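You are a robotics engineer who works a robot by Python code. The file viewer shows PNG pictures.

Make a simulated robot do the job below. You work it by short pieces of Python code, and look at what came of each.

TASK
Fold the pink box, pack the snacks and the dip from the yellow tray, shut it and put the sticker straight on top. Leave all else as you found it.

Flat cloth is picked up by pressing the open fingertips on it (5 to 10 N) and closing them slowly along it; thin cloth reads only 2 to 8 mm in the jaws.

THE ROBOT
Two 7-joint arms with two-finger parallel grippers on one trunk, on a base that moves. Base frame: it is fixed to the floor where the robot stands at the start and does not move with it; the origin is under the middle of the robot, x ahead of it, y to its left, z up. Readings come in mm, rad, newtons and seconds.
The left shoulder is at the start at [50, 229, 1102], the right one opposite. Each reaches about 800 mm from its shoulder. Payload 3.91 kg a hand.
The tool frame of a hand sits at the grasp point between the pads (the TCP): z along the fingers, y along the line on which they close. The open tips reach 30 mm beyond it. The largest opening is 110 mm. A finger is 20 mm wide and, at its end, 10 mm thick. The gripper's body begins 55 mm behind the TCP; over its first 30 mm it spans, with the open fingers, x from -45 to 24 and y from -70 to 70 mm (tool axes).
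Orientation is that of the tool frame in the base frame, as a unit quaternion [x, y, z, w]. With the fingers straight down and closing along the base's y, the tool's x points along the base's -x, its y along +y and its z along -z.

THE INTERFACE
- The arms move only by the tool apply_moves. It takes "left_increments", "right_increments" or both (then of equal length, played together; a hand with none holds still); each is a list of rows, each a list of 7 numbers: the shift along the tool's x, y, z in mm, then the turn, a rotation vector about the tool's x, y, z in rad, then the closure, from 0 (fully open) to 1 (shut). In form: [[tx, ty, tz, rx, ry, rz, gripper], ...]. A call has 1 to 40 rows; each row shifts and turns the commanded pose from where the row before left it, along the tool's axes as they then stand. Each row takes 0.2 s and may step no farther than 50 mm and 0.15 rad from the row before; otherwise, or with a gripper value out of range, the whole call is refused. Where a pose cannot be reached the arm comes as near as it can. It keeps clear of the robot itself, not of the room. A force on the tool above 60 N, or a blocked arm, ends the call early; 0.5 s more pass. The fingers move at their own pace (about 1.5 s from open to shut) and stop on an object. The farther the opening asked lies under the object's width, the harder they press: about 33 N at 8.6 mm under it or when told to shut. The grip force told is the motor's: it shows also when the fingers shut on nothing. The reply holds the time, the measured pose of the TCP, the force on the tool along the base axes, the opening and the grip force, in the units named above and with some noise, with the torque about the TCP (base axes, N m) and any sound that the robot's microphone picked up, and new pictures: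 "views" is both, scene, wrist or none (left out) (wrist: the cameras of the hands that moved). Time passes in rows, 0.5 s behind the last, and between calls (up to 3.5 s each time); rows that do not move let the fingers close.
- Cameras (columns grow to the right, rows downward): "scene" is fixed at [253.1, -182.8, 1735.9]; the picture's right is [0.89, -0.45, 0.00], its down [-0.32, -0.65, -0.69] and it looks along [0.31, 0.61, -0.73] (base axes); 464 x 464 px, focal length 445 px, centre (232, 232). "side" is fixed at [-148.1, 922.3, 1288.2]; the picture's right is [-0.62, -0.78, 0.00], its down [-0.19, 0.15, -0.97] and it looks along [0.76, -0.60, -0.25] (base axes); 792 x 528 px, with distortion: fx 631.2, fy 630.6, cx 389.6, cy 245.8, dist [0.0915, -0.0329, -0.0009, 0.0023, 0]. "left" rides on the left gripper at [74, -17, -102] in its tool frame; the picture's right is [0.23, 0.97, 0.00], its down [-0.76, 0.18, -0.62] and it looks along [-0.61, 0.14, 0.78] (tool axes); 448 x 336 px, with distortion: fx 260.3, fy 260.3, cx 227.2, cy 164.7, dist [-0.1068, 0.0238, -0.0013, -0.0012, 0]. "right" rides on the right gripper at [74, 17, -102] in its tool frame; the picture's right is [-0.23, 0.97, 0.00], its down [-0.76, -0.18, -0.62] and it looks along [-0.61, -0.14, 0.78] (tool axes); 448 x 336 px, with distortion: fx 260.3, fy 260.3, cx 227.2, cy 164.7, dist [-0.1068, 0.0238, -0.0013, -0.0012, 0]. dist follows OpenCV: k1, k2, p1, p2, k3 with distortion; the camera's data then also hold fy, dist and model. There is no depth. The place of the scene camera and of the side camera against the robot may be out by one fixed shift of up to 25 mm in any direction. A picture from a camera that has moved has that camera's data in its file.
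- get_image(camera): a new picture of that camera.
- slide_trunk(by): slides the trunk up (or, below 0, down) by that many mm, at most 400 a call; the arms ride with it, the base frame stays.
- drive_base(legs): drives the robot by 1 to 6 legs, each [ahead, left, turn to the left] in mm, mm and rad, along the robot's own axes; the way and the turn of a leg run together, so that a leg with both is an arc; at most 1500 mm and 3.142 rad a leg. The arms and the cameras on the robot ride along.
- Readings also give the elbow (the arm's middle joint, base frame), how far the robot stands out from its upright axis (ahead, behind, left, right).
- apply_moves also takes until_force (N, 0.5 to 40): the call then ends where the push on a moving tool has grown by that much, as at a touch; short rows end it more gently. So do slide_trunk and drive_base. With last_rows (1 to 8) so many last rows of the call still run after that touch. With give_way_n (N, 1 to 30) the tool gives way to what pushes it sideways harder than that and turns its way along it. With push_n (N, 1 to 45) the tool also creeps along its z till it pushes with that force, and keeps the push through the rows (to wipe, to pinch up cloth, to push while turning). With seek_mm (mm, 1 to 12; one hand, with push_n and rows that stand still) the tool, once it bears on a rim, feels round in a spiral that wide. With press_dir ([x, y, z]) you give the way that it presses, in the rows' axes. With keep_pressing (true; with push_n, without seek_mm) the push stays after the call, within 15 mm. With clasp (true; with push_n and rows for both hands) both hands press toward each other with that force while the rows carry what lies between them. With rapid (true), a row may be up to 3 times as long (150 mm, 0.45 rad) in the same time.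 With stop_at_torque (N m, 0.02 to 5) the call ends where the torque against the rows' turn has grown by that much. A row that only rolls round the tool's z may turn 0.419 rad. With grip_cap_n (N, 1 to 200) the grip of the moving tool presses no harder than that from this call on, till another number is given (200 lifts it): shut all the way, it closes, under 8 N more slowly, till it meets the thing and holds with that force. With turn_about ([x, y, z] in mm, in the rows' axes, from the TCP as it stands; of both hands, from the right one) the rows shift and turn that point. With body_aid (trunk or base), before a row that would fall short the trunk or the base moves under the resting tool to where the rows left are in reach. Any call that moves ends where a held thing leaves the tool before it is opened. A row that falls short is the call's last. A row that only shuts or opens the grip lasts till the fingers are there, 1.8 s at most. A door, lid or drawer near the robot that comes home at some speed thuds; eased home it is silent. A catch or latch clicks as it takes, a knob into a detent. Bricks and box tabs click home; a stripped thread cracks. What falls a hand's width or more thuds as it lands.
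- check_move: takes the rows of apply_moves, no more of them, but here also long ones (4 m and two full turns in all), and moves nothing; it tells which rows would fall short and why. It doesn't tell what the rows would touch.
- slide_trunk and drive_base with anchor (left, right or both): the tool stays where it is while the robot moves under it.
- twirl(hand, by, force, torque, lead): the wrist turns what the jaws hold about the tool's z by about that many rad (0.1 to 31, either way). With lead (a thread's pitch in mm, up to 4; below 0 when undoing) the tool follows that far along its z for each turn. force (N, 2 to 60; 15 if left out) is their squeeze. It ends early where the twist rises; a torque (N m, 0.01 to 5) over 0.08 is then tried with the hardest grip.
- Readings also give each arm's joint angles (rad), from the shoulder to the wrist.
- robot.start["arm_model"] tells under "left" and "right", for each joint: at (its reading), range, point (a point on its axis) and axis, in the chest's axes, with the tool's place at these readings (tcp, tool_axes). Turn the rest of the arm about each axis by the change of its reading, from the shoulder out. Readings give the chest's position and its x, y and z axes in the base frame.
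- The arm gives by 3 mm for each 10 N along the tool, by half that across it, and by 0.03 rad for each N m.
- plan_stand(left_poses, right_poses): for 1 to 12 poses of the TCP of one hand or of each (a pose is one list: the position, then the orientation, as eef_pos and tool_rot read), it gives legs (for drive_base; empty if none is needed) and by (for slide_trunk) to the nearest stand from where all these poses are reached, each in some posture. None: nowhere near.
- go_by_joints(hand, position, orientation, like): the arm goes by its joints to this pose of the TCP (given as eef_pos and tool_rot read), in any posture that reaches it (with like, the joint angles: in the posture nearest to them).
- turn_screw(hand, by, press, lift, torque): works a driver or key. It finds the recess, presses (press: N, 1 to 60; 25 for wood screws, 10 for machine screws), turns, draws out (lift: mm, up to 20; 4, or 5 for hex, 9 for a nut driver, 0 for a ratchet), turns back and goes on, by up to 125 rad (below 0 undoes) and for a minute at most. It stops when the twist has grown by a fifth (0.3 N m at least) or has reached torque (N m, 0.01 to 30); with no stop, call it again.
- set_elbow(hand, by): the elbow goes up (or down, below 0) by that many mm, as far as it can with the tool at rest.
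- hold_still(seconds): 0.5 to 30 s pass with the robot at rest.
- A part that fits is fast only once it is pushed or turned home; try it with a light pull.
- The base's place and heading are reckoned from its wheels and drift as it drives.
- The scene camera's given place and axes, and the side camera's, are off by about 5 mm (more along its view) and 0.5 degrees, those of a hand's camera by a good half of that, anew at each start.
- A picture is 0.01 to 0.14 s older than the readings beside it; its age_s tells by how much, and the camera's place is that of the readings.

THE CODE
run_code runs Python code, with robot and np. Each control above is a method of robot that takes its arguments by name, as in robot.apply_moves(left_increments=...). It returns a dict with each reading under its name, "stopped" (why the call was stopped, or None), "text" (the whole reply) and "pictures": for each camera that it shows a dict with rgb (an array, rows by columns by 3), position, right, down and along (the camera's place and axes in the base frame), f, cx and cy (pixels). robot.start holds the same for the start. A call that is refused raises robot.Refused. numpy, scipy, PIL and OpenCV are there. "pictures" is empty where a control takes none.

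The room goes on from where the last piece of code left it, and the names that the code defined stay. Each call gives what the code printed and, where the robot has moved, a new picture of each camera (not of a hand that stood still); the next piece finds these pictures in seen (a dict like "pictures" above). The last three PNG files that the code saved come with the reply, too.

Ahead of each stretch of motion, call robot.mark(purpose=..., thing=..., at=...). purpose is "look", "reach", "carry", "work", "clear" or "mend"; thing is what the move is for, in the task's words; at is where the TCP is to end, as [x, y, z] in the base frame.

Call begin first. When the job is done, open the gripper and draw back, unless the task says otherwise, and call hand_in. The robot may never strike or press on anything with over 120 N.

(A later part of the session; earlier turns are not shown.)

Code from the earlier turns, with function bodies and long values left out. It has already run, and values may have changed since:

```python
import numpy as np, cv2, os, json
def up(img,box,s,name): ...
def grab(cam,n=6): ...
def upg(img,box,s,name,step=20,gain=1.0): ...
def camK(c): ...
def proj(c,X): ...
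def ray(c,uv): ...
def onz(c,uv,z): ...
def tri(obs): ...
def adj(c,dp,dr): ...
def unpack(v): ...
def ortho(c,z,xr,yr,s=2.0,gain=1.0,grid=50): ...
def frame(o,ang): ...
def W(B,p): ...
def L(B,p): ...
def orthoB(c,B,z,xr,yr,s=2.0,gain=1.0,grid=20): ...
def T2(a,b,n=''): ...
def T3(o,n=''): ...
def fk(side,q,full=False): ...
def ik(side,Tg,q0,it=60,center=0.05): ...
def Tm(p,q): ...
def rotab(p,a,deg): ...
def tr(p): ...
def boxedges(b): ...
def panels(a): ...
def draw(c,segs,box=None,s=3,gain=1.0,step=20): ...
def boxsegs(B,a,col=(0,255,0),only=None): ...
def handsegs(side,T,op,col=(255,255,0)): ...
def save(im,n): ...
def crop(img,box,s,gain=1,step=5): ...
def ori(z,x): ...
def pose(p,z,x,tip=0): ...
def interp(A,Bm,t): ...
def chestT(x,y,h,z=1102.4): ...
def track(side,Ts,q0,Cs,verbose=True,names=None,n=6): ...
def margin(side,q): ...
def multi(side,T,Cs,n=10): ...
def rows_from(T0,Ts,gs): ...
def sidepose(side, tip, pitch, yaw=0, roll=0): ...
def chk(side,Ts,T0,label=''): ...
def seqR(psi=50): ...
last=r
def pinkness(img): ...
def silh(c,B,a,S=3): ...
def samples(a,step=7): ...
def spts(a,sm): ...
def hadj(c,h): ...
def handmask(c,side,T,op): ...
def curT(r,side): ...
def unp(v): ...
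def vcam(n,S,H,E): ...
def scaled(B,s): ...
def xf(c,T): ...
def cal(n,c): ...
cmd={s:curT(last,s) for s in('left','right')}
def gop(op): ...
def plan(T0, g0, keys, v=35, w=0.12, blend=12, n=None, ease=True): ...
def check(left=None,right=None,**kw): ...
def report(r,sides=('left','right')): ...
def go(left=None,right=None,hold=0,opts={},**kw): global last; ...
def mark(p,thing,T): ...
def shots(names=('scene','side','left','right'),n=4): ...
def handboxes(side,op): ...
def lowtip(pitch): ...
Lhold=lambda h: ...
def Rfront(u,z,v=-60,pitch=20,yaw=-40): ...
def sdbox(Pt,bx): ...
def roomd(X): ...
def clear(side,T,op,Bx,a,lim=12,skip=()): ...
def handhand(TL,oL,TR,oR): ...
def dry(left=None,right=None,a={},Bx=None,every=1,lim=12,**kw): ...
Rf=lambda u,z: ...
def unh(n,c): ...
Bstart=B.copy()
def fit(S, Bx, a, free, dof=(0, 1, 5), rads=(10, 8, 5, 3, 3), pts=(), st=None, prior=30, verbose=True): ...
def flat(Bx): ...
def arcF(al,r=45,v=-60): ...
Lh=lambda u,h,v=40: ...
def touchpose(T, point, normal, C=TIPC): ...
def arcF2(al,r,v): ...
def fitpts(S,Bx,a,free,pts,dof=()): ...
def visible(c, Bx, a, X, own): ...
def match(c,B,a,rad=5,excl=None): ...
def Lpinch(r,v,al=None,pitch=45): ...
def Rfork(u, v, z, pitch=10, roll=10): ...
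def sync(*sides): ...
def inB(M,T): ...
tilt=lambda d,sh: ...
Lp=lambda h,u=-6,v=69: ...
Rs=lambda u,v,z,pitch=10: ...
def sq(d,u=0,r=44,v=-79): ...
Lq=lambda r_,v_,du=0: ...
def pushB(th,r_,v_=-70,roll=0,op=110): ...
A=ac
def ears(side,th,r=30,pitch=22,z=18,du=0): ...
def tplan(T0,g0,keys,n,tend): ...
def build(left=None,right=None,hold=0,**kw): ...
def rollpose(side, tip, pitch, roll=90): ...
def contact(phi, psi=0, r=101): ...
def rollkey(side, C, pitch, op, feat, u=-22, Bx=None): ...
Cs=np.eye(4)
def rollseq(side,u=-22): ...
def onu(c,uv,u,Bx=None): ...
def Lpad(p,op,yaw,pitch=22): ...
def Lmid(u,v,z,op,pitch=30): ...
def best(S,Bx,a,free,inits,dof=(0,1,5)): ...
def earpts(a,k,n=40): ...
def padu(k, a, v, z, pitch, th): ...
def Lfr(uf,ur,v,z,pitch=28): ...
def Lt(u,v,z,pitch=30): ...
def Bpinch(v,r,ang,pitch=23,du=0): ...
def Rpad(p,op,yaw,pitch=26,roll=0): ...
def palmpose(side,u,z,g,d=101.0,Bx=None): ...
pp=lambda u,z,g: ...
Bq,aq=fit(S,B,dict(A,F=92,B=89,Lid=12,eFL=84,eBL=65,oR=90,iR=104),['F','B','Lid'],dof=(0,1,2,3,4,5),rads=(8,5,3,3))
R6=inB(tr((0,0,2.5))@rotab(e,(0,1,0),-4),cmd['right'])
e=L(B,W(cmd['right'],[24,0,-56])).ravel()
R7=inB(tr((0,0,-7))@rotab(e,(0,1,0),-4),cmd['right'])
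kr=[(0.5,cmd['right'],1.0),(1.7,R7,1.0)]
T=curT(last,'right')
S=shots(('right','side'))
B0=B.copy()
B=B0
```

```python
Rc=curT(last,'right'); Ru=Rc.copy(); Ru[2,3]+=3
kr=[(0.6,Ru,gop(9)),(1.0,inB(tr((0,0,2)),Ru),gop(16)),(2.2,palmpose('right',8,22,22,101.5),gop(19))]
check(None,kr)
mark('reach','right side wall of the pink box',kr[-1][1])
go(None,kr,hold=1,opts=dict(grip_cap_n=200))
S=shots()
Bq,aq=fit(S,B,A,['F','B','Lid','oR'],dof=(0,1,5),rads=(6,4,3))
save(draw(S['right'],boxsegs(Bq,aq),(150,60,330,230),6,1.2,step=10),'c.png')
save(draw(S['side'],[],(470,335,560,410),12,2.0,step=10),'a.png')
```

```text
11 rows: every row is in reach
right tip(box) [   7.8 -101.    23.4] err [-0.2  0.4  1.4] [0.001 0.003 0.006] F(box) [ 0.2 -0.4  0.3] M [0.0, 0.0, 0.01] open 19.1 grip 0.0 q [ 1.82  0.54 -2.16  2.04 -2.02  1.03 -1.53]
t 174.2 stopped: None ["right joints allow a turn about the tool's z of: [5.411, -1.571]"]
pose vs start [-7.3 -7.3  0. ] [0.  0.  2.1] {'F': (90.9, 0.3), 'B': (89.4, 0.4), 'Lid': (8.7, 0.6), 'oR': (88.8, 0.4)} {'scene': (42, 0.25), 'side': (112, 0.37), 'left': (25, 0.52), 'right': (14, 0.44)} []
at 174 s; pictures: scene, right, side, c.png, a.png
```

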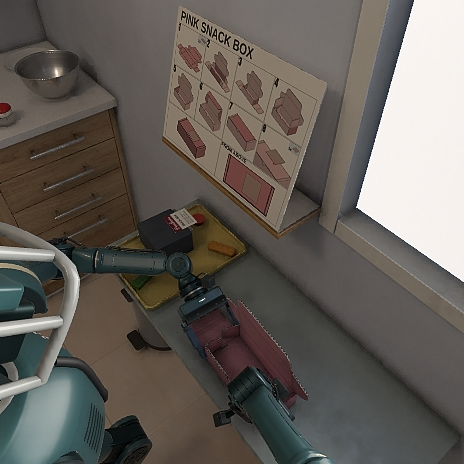

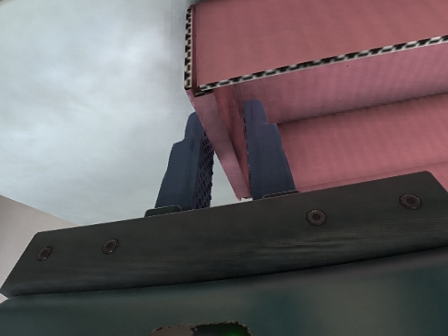

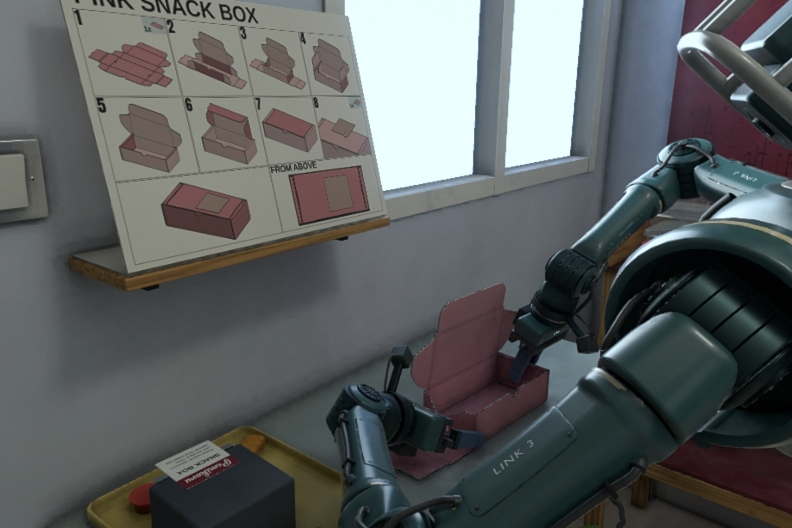

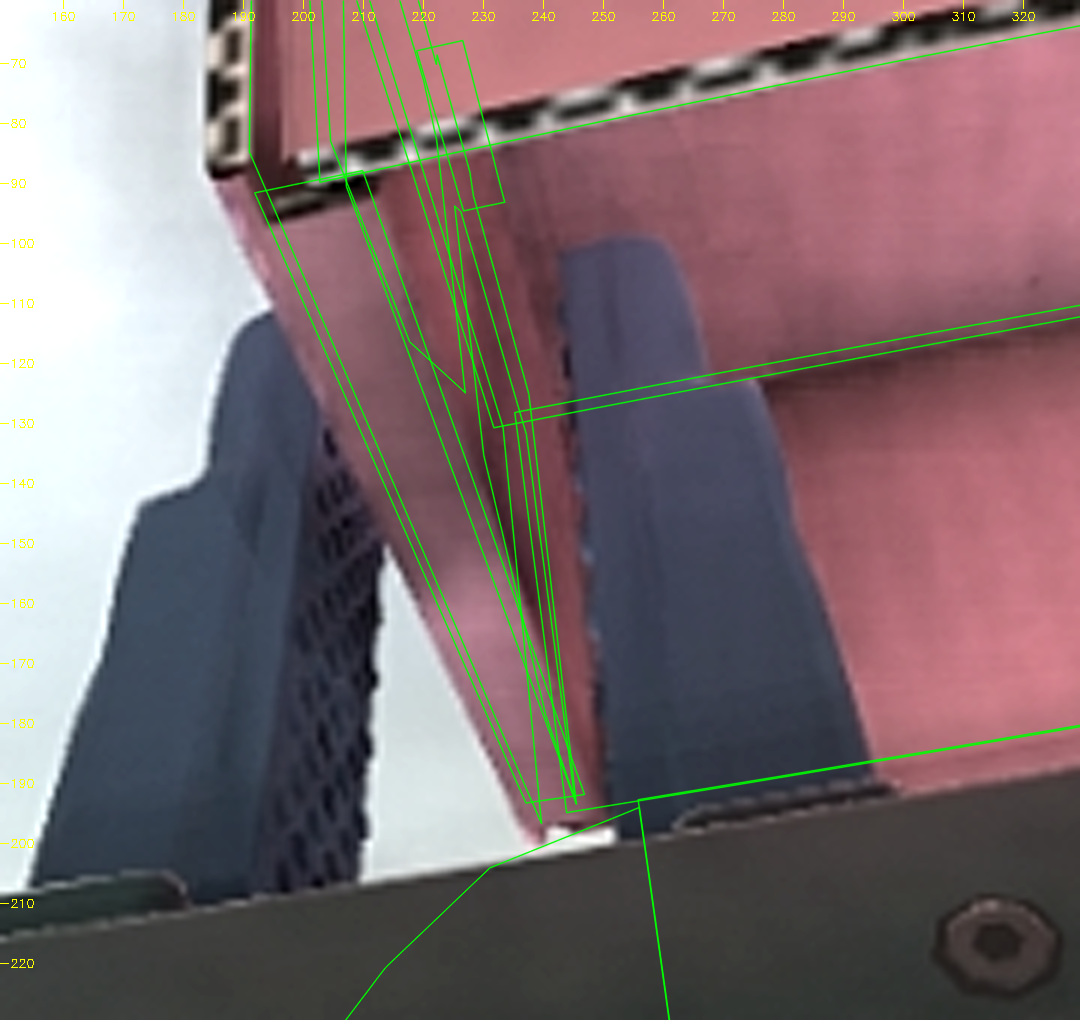

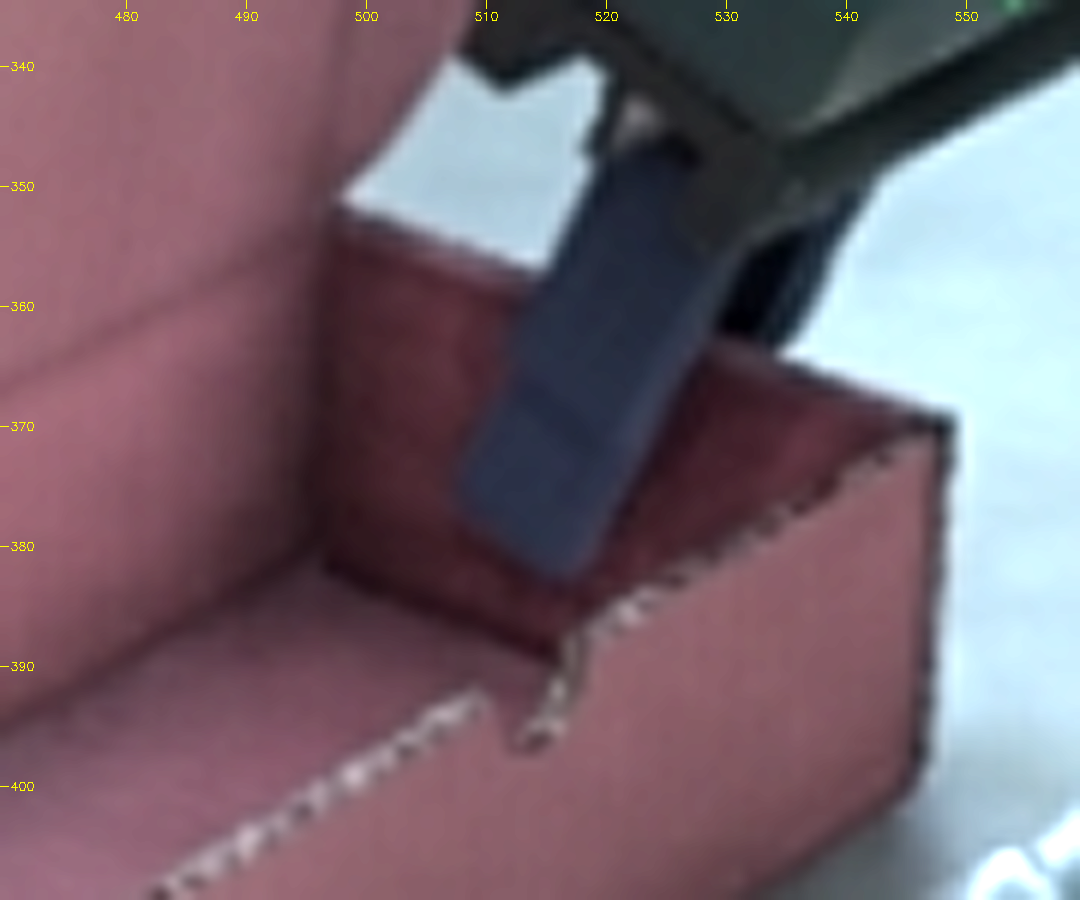

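```python
B=Bstart@tr((-7.4,-6.2,0))@rotab((0,0,0),(0,0,1),2.1); A.update(F=91,B=89,Lid=10)
print(last['right_elbow'])
ks={}
for th in (120,142,162):
    a=dict(A,eFL=th,eBL=th); v=100+30*np.cos(np.radians(th))+4.7+2.7*np.sin(np.radians(th))
    ks[th]=(padu('eFL',a,v,22,28,th),padu('eBL',a,v,22,28,th),round(v,1)); print(th,ks[th])
eL=np.array([1.2,2.0,0])
kl=[(0.5,cmd['left'],None),(0.9,*Lfr(-54.5,54.5,96,13,26)),(1.5,*Lfr(-46,46,124,20,27)),(2.1,*Lfr(-19,19,123,22)),(2.55,*Lfr(-14,14,107,22)),(2.95,*Lfr(*ks[120],22)),(3.4,*Lfr(*ks[142],22)),(3.9,*Lfr(ks[162][0]+1,ks[162][1]+1,ks[162][2],22))]
kr=[(0.6,cmd['right'],1.0)]
P=build(kl,kr)
for T,g in list(zip(*P['left']))[3:12]: print(L(B,W(T,[0,0,30])).round(0),round(110*(1-g)),clear('left',T,110*(1-g),B,A,6)[:4])
```

```text
[383.6, -150.3, 1157.8]
120 (np.float64(-14.0), np.float64(15.0), np.float64(92.0))
142 (np.float64(-20.0), np.float64(21.0), np.float64(82.7))
162 (np.float64(-28.5), np.float64(29.5), np.float64(77.0))
[-1. 93. 12.] 107 [(3.0, 'f-', 'eBL'), (3.5, 'f-', 'B'), (4.4, 'f-', 'base'), (5.3, 'f+', 'eFL')]
[-1. 96. 14.] 109 [(3.5, 'f-', 'eBL'), (4.1, 'f-', 'B'), (5.7, 'f-', 'oL'), (5.9, 'f-', 'base')]
[ -1. 107.  16.] 105 [(3.2, 'f-', 'B'), (3.7, 'f-', 'eBL'), (5.9, 'f+', 'eFL')]
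[ -1. 119.  19.] 98 []
[ -1. 122.  20.] 89 []
[ -1. 122.  21.] 70 []
[ -1. 122.  22.] 48 [(5.4, 'f-', 'eBL')]
[ -1. 121.  22.] 36 [(2.6, 'f-', 'eBL')]
[ -1. 114.  22.] 31 [(-2.4, 'f-', 'eBL')]
at 174 s; pictures: none, as the robot has not moved
```

```python
mark('mend','left ears of the pink box',kl[-1][1])
go(kl,kr,hold=1)
S=shots()
Bd,ad=fit(S,B,dict(A,eFL=160,eBL=160),['F','B','eFL','eBL'],dof=(0,1,5),rads=(8,5,4,3))
save(draw(S['left'],boxsegs(Bd,ad),None,2,1.4),'a.png')
```

```text
left tip(box) [ 3.2 76.6 22. ] err [2.6 1.9 0.1] [ 0.005 -0.001  0.002] F(box) [0.8 2.5 0.1] M [0.03, 0.0, -0.02] open 57.6 grip 0.1 q [ 0.6   0.77 -0.85  1.71  1.87 -0.96  1.99]
right tip(box) [   8.8 -101.5   22.6] err [ 1.2 -0.7  0.6] [-0.003  0.003  0.005] F(box) [ 0.1 -1.7 -0.1] M [-0.01, 0.02, -0.04] open 8.8 grip 32.9 q [ 1.82  0.54 -2.17  2.04 -2.02  1.04 -1.53]
t 179.2 stopped: None ["left joints allow a turn about the tool's z of: [4.887, -1.047]", "right joints allow a turn about the tool's z of: [5.411, -1.571]"]
pose vs start [-7.  -8.2  0. ] [0.  0.  2.2] {'F': (89.1, 0.2), 'B': (87.0, 0.1), 'eFL': (155.0, 1.0), 'eBL': (157.2, 1.0)} {'scene': (48, 0.15), 'side': (126, 0.39), 'left': (31, 0.55), 'right': (16, 0.6)} []
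at 179 s; pictures: scene, right, left, side, a.png
```

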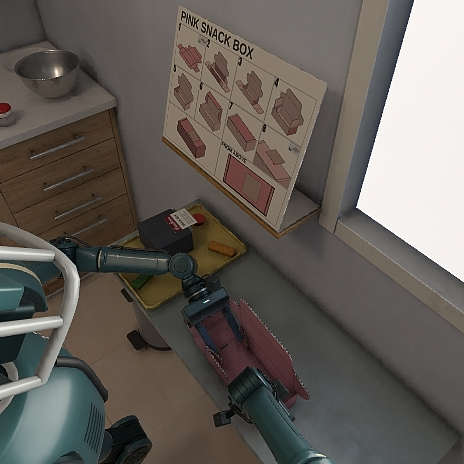

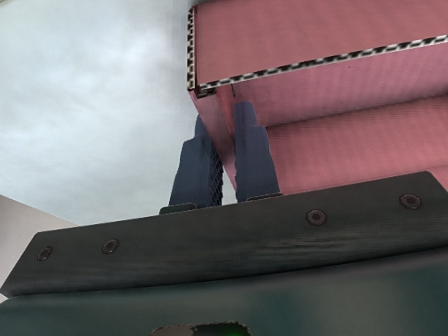

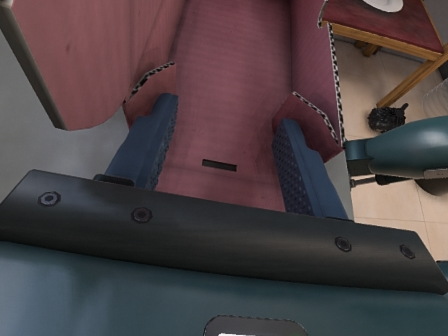

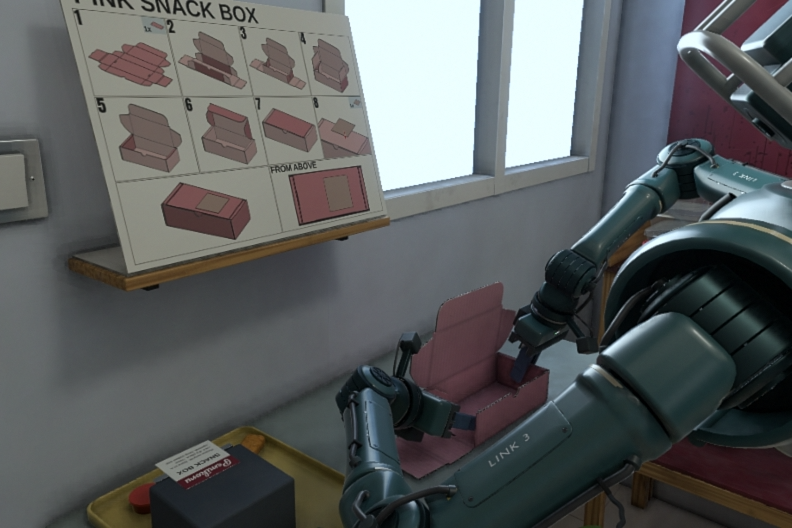

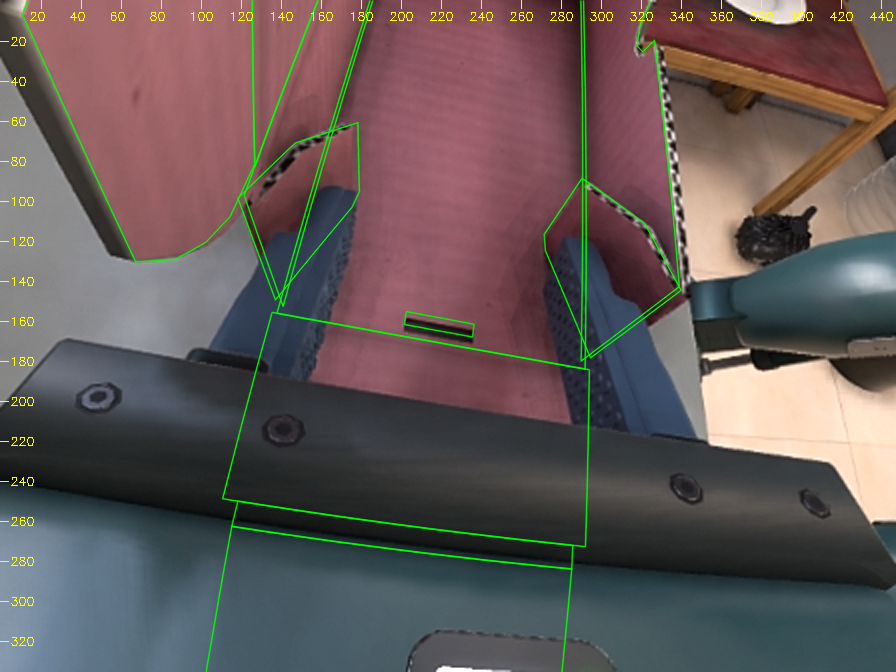

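```python
A.update(F=89,B=87,Lid=11,eFL=86,eBL=85)
Rhold=cmd['right'].copy()
TIPL=rotab((0,-104.5,-3),(1,0,0),5.0)
kl=[(0.3,*Lfr(-28.5,33.5,77,22)),(1.0,B@rollpose('left',(-1,122,25),28,4),gop(45)),(1.8,B@rollpose('left',(-12,190,50),38,36),gop(20)),(2.6,B@rollpose('left',(-24,243,42),46,70),1.0),(3.3,B@rollpose('left',(-25,240,14),46,90),1.0)]
kr=[(2.2,Rhold,None),(3.3,inB(tr((0,0,0.5))@TIPL,Rhold),None)]
P=build(kl,kr)
for T,g in list(zip(*P['left']))[4::2]: print(L(B,W(T,[0,0,30])).round(0),round(110*(1-g)),clear('left',T,110*(1-g),B,A,16)[:4])
check(kl,kr)
```

```text
[  0. 104.  24.] 52 [(-1.4, 'f-', 'eBL'), (0.5, 'f+', 'eFL'), (13.2, 'f+', 'F'), (13.6, 'f+', 'oL')]
[ -2. 130.  27.] 42 [(15.4, 'f+', 'oL')]
[ -6. 157.  39.] 32 []
[-11. 185.  50.] 22 []
[-16. 210.  48.] 12 []
[-22. 235.  45.] 3 []
[-24. 243.  41.] 0 [(15.5, 'body', 'disp')]
[-25. 241.  25.] 0 [(8.5, 'body', 'disp')]
[-25. 240.  14.] 0 [(9.9, 'f+', 'table'), (10.9, 'body', 'tray'), (11.1, 'body', 'disp'), (13.9, 'f+2', 'tray')]
21 rows: every row is in reach
at 179 s; pictures: scene, side
```

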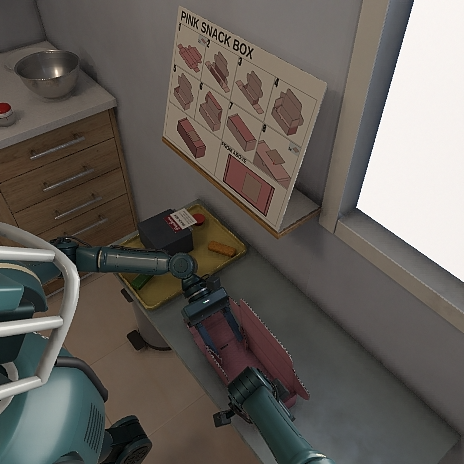

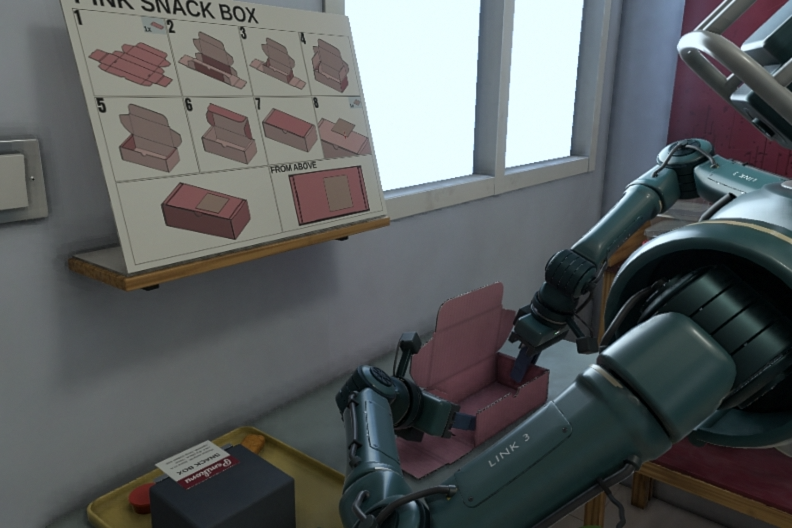

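```python
kl=kl[:2]+[(1.8,B@rollpose('left',(-12,186,52),41,36),gop(20)),(2.6,B@rollpose('left',(-24,235,42),51,70),1.0),(3.3,B@rollpose('left',(-26,233,14),51,90),1.0)]
P=build(kl,kr)
for T,g in list(zip(*P['left']))[12::2]: print(L(B,W(T,[0,0,30])).round(0),round(110*(1-g)),clear('left',T,110*(1-g),B,A,25)[:4])
mark('reach','left side wall of the pink box',kl[-1][1])
go(kl,kr)
S=shots()
Bd,ad=fit(S,B@TIPL,A,['F','B','Lid','eFL','eBL','oL'],dof=(0,1,2,3,4,5),rads=(10,6,4,3))
print('flap end',L(B,W(Bd,panels(ad)['iL'][[2,7]])).round(1))
save(draw(S['left'],boxsegs(Bd,ad),None,2),'a.png')
save(draw(S['scene'],boxsegs(Bd,ad),(150,260,330,440),5,1.4),'c.png')
```

```text
[-14. 197.  51.] 15 []
[-20. 221.  47.] 6 []
[-24. 235.  43.] 0 []
[-25. 235.  32.] 0 []
[-26. 233.  17.] 0 [(13.4, 'f+', 'table'), (19.6, 'f-', 'table'), (22.2, 'body', 'tray'), (22.3, 'f+', 'iL')]
left tip(box) [-23.8 234.4  15.2] err [1.8 1.6 1.2] [ 0.003 -0.008 -0.   ] F(box) [-0.1 -1.1  0.6] M [0.02, 0.03, 0.02] open 0.2 grip 25.7 q [ 0.52  1.1  -0.7   1.85  1.74 -1.2   0.48]
right tip(box) [   8.3 -101.4   22.9] err [0.4 1.3 0.2] [0.002 0.002 0.007] F(box) [-0.6 -0.7 -0.8] M [-0.03, -0.04, 0.02] open 8.8 grip 32.7 q [ 1.8   0.61 -2.16  2.05 -2.05  0.96 -1.54]
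t 184.8 stopped: None ["left joints allow a turn about the tool's z of: [3.491, -2.443]", "right joints allow a turn about the tool's z of: [5.585, -1.571]"]
pose vs start [-5.4 -6.5  8.8] [ 4.6 -1.3  1.9] {'F': (90.9, 0.5), 'B': (86.0, 0.6), 'Lid': (8.6, 0.8), 'eFL': (86.0, 30.0), 'eBL': (90.5, 7.9), 'oL': (1.8, 0.3)} {'scene': (119, 0.36), 'side': (124, 0.37), 'left': (48, 0.8), 'right': (16, 0.48)} []
flap end [[ 46.3 216.9  30.9]
 [-41.7 217.2  28.8]]
at 185 s; pictures: scene, right, left, side, a.png, c.png
```

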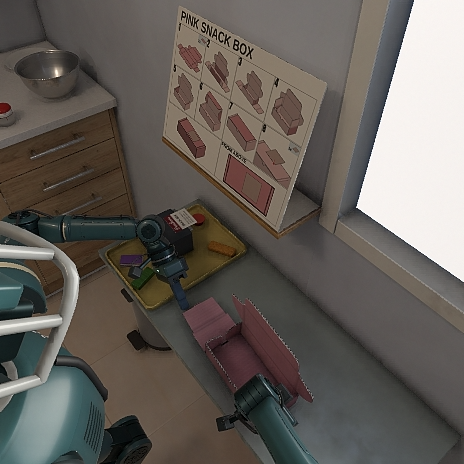

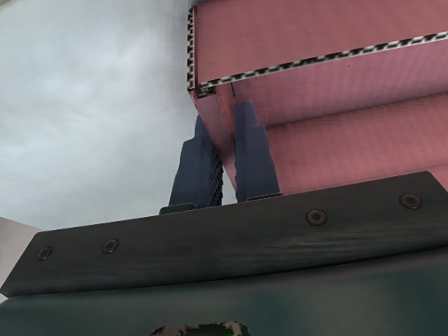

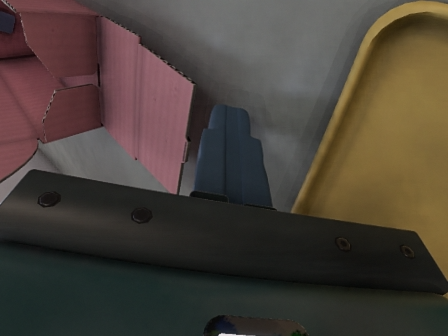

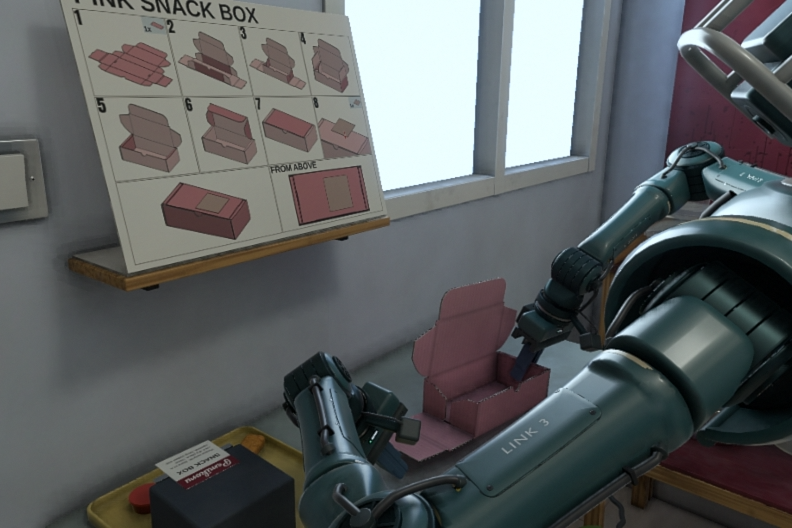

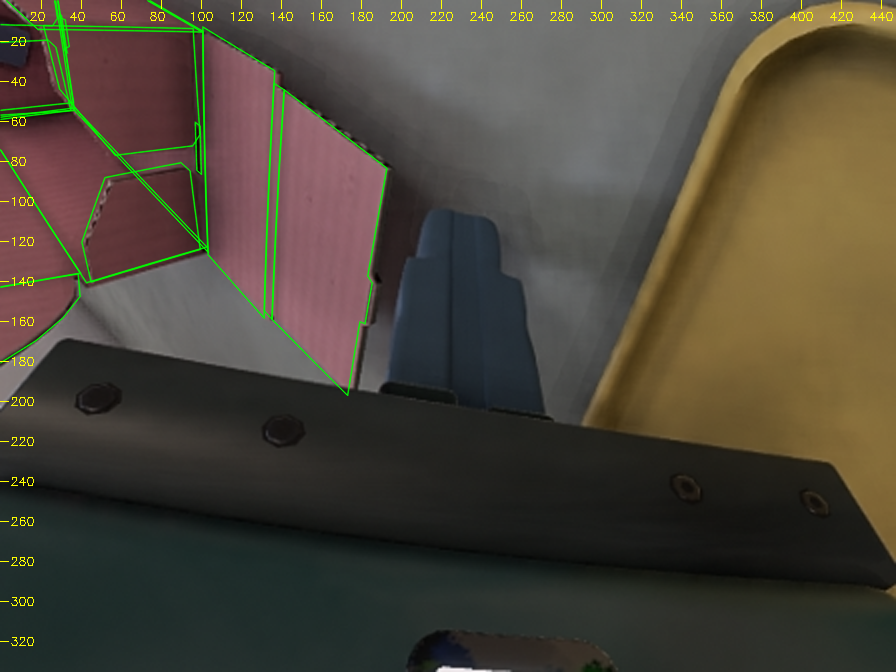

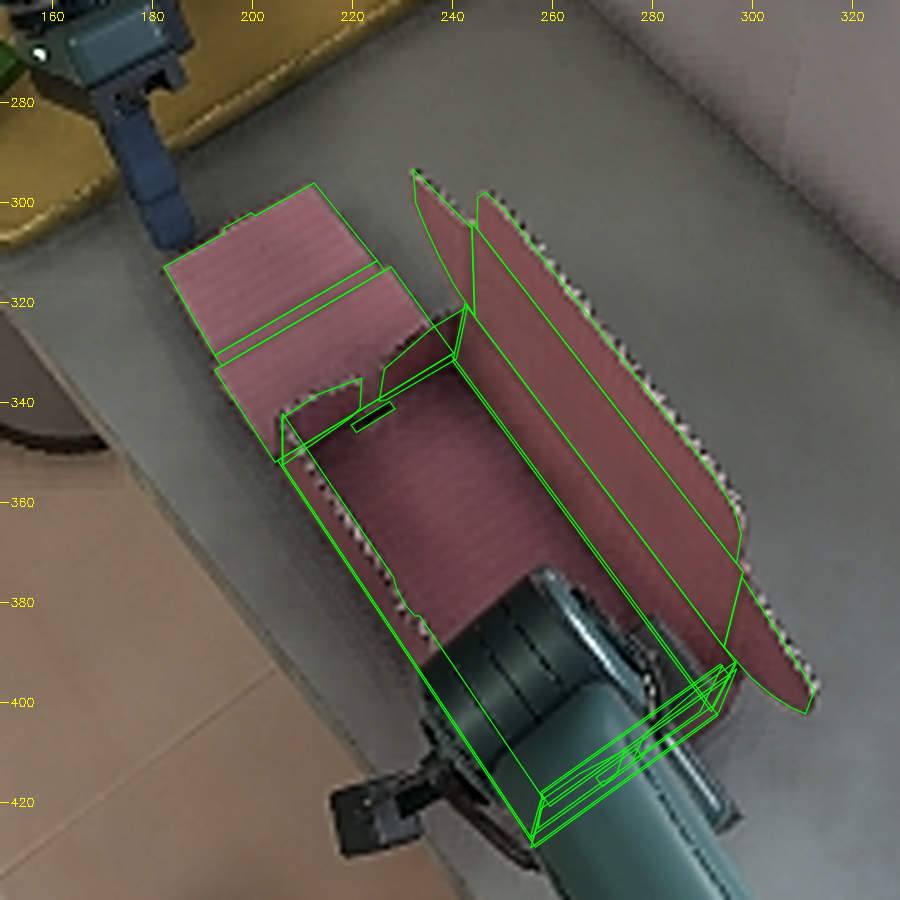

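```python
A.update(F=89,B=86,Lid=9,eFL=86,eBL=87)
B=Bstart@tr((-6.6,-6.3,0))@rotab((0,0,0),(0,0,1),2.0)
BL=B@tr((-1.5,-1.5,-0.7))
Rdown=Rhold.copy(); Rdown[2,3]-=1.5
kl=[(0.5,BL@rollpose('left',(-24,224,9.5),49),1.0),(0.9,BL@rollpose('left',(-24,214.5,12),48),1.0),(1.65,BL@rollpose('left',(-24,202,38),48),1.0)]
for t,(phi,p) in zip((2.25,2.85,3.6),((50,49),(70,58),(90,70))): kl.append((t,*rollkey('left',contact(phi),p,0,10,-24,BL)))
kr=[(0.85,cmd['right'],None),(1.85,Rdown,None)]
mark('work','left side wall of the pink box',kl[-1][1])
go(kl,kr,hold=1)
S=shots()
Bd,ad=fit(S,B,dict(A,oL=86,iL=8,eFL=90,eBL=90),['F','B','oL','iL'],dof=(0,1,2,3,4,5),rads=(8,5,4,3))
save(draw(S['left'],boxsegs(Bd,ad),None,2,1.3),'a.png')
```

```text
left tip(box) [-24.9 115.5  96.2] err [-0.   2.5  0.4] [ 0.005 -0.006  0.004] F(box) [0.9 0.8 0.5] M [0.05, -0.02, 0.0] open 0.2 grip 25.8 q [ 1.01  0.7  -0.94  1.99  1.4  -1.63  1.17]
right tip(box) [  7.8 -99.1  23. ] err [0.7 1.2 2.6] [0.005 0.011 0.005] F(box) [ 0.4 -0.5  3.9] M [0.02, 0.12, 0.11] open 8.8 grip 33.1 q [ 1.81  0.54 -2.16  2.03 -2.02  1.03 -1.54]
t 188.7 stopped: None ["left joints allow a turn about the tool's z of: [4.189, -1.92]", "right joints allow a turn about the tool's z of: [5.411, -1.571]"]
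pose vs start [-6.5 -5.6  0.4] [ 0.9 -2.3  2.3] {'F': (91.4, 0.5), 'B': (84.4, 0.3), 'oL': (80.8, 0.7), 'iL': (16.8, 1.4)} {'scene': (85, 0.22), 'side': (19, 0.62), 'left': (70, 0.29), 'right': (15, 0.23)} []
at 189 s; pictures: scene, right, left, side, a.png
```

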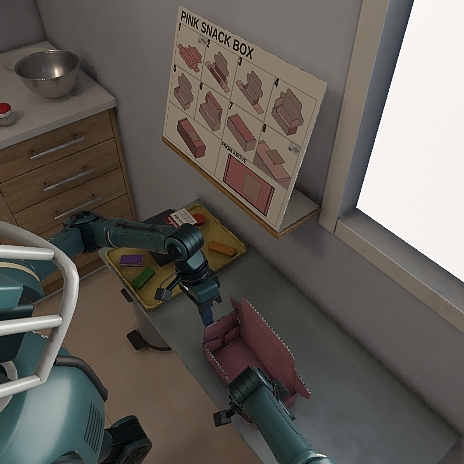

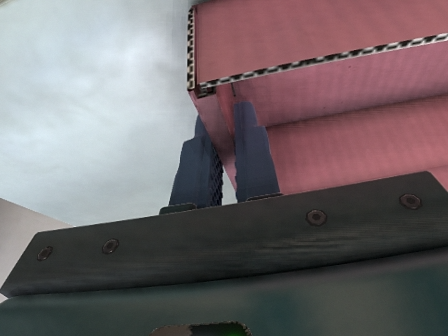

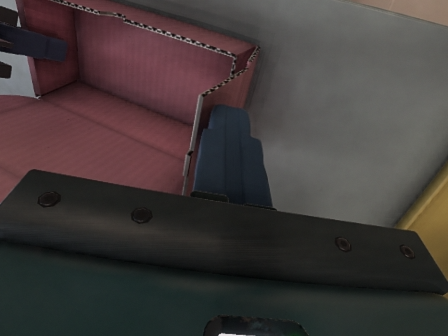

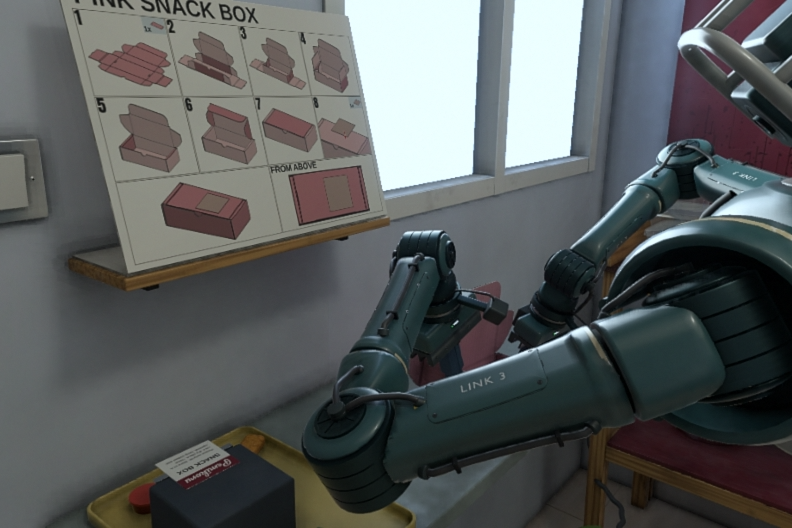

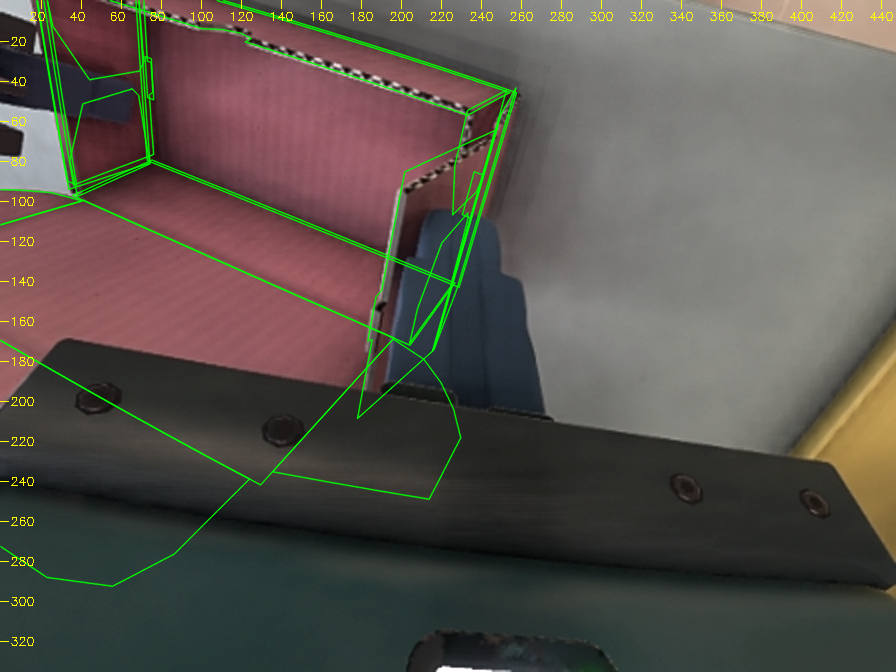

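```python
def tilt(K,u,g,side='left'):
    T,gr=K; p=L(BL,W(T,[0,0,30])).ravel()
    M=tr((u-p[0],0,0))@rotab(p,(0,1,0),-g)
    return BL@M@np.linalg.inv(BL)@T,gr
sq=[]
for psi,p,op in((30,72,15),(60,74,38),(80,76,54)): sq.append(rollkey('left',contact(90,psi),p,op,10,-24,BL))
for psi,p,op in((110,80,50),(140,86,33),(165,90,19)): sq.append(rollkey('left',contact(90,psi,92),p,op,0,-24,BL))
k1=[(0.6,*sq[0]),(1.2,*sq[1]),(1.7,*sq[2]),(2.4,*tilt(sq[3],-21,4))]
k2=[(0.8,*tilt(sq[4],-3,16)),(1.6,*tilt(sq[5],20,31)),(2.4,palmpose('left',35.5,17.5,45,99.7,BL),gop(11))]
check(k1+[(k[0]+2.4,)+k[1:] for k in k2]+[(5.5,palmpose('left',38,-4,50,99.7,BL),None)])
for k in k1+k2: print(L(B,W(k[1],[0,0,30])).round(0),clear('left',k[1],110*(1-k[2]),B,A,15,skip=('oL','sL','iL','eFL','eBL','base'))[:3],round(handhand(k[1],110*(1-k[2]),cmd['right'],9)))
mark('work','left inner wall of the pink box',k1[-1][1])
go(k1,None,hold=1)
S=shots()
Bd,ad=fit(S,B,dict(A,oL=84,sL=55,iL=60,eFL=90,eBL=90),['F','B','oL','iL'],dof=(0,1,5),rads=(8,5,4,3))
save(draw(S['left'],boxsegs(Bd,ad),(100,0,340,220),4,1.4),'a.png')
```

```text
28 rows: every row is in reach
[-26.  97.  89.] [] 114
[-25.  91.  70.] [] 101
[-26.  92.  54.] [] 99
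[-22.  90.  40.] [] 90
[-5. 90. 30.] [] 81
[19. 95. 24.] [] 79
[34. 98. 17.] [(8.7, 'body', 'F'), (9.2, 'f-', 'B'), (10.0, 'f+', 'B')] 83
left tip(box) [-21.4  92.7  41.9] err [0.6 2.7 1.5] [-0.004 -0.006 -0.002] F(box) [-0.6 -1.2  3. ] M [-0.11, 0.02, -0.05] open 50.7 grip 1.2 q [ 1.03  0.58 -1.13  1.96  1.17 -1.64  1.25]
t 191.5 stopped: None ["left joints allow a turn about the tool's z of: [4.363, -1.92]"]
pose vs start [-7.  -4.9  0. ] [0.  0.  1.9] {'F': (88.7, 0.2), 'B': (86.1, 0.1), 'oL': (82.8, 0.2), 'iL': (60.0, 30.0)} {'scene': (66, 0.23), 'left': (71, 0.38), 'right': (16, 0.55)} []
at 191 s; pictures: scene, left, side, a.png
```

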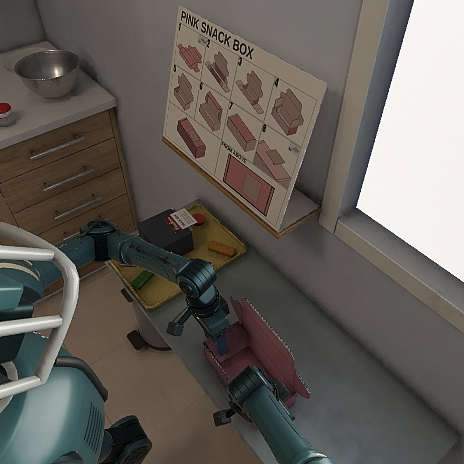

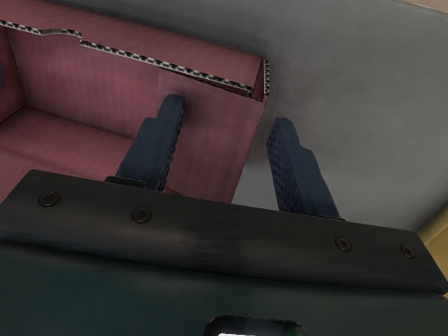

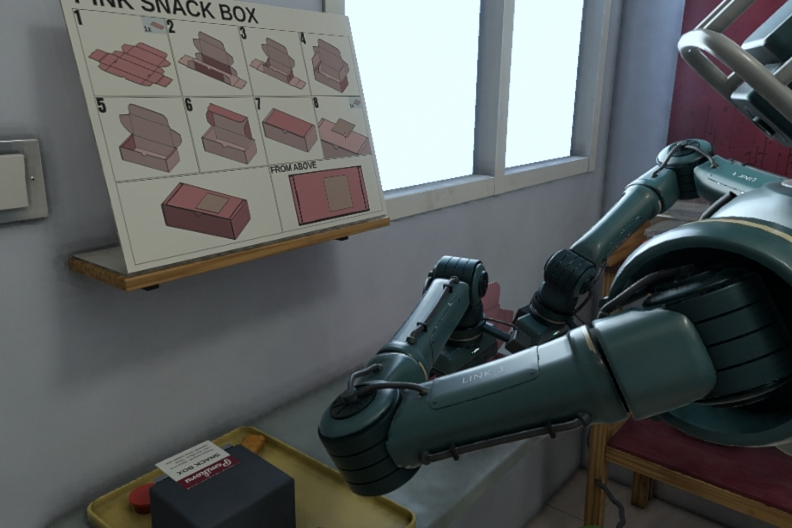

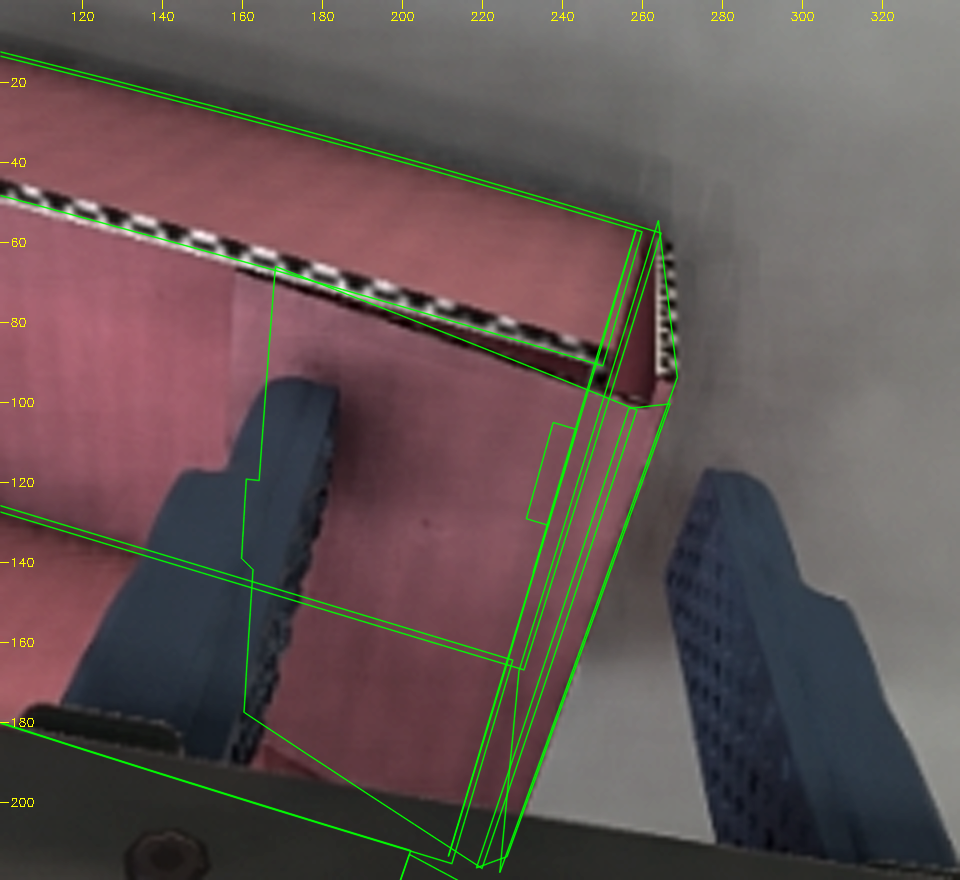

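```python
k2=k2[:2]+[(2.4,palmpose('left',35.5,17.5,44,100.2,BL),gop(9)),(2.8,palmpose('left',35.5,17.5,44,100.2,BL),1.0)]
mark('work','left inner wall of the pink box',k2[-1][1])
go(k2,None,hold=2)
report(last,['right'])
S=shots()
Bd,ad=fit(S,B,dict(A,oL=90,sL=72,iL=108,eFL=90,eBL=90),['F','B','Lid'],dof=(0,1,5),rads=(6,4,3))
T=curT(last,'left'); print(L(Bd,W(T,[[24,0,-56],[10,0,30],[-10,0,30]])).round(1))
save(draw(S['left'],boxsegs(Bd,ad),None,2,1.5),'a.png')
```

```text
left tip(box) [31.8 97.7 26.3] err [-2.4 -0.4  9.3] [-0.008 -0.013 -0.035] F(box) [-7.6 -0.9 16.2] M [-0.04, -0.03, -0.9] open 9.0 grip 33.2 q [ 1.    0.59 -1.47  2.12  0.28 -1.55  1.48]
t 194.7 stopped: None ["left joints allow a turn about the tool's z of: [5.411, -2.443]"]
right tip(box) [   9.  -101.5   22.7] err [ 2.1 -0.4  2.2] [-0.002  0.007 -0.029] F(box) [5.6 0.2 0.7] M [-0.15, -0.02, -0.78] open 9.4 grip 33.3 q [ 1.81  0.53 -2.16  2.02 -2.01  1.05 -1.51]
t 194.7 stopped: None ["left joints allow a turn about the tool's z of: [5.411, -2.443]"]
pose vs start [ 3.6 -6.3  0. ] [ 0.   0.  -1.9] {'F': (87.0, 0.5), 'B': (87.4, 0.7), 'Lid': (7.7, 0.9)} {'scene': (68, 0.25), 'side': (55, 0.26), 'left': (11, 0.26), 'right': (16, 0.2)} []
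[[-62.6  97.2  70.6]
 [  7.8  99.   19.3]
 [ 22.   99.6  33.4]]
at 195 s; pictures: scene, left, side, a.png
```

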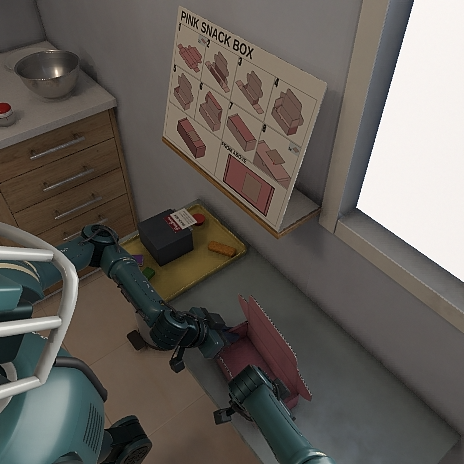

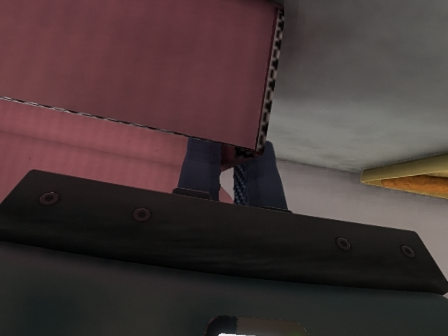

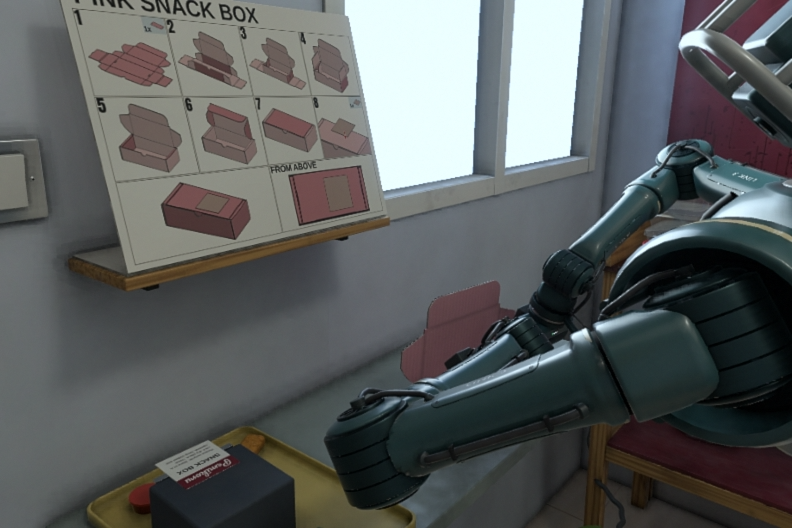

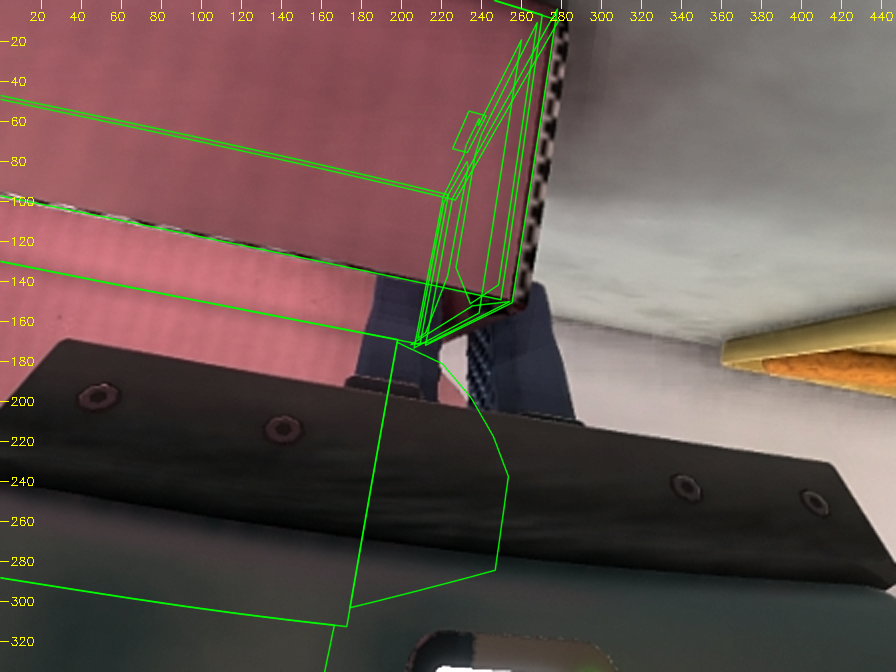

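```python
Lk=palmpose('left',37,17.5,44,99.2,BL)
go([(0.5,cmd['left'],gop(15)),(1.0,Lk,gop(15))],None,hold=2)
report(last,['right'])
S=shots()
Bd,ad=fit(S,interp(B,Bd,0.3),ad,['F','B','Lid'],dof=(0,1,5),rads=(8,5,4,3))
T=curT(last,'left'); print(L(Bd,W(T,[[24,0,-56],[10,0,30],[-10,0,30]])).round(1))
save(draw(S['left'],boxsegs(Bd,ad),None,2,1.5),'a.png')
```

```text
left tip(box) [27.7 98.1 25.7] err [-8.2  0.5  8.7] [-0.002 -0.013 -0.048] F(box) [-2.   1.1  0.6] M [0.0, 0.02, 0.04] open 8.9 grip 14.5 q [ 1.    0.59 -1.47  2.14  0.27 -1.56  1.48]
t 196.3 stopped: None ["left hand out of reach, approached as far as the arm can: row 1 (row 1: the arm can't take that pose from this posture; short by 0.0 mm and 0.052 rad)", "left joints allow a turn about the tool's z of: [5.411, -2.443]"]
right tip(box) [   9.3 -101.2   21.5] err [ 2.3 -0.3  1. ] [-0.     0.005 -0.017] F(box) [ 3.9 -0.   2.6] M [-0.11, 0.03, -0.59] open 9.3 grip 32.8 q [ 1.81  0.54 -2.16  2.02 -2.02  1.05 -1.52]
t 196.3 stopped: None ["left hand out of reach, approached as far as the arm can: row 1 (row 1: the arm can't take that pose from this posture; short by 0.0 mm and 0.052 rad)", "left joints allow a turn about the tool's z of: [5.411, -2.443]"]
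pose vs start [ 1.5 -7.4 -0. ] [ 0.  0. -1.] {'F': (88.0, 1.4), 'B': (87.3, 1.5), 'Lid': (7.8, 1.5)} {'scene': (68, 0.21), 'side': (57, 0.25), 'right': (16, 0.22)} []
[[-63.1 100.3  70. ]
 [  7.4 100.4  18.7]
 [ 21.6 100.5  32.8]]
at 196 s; pictures: scene, left, side, a.png
```

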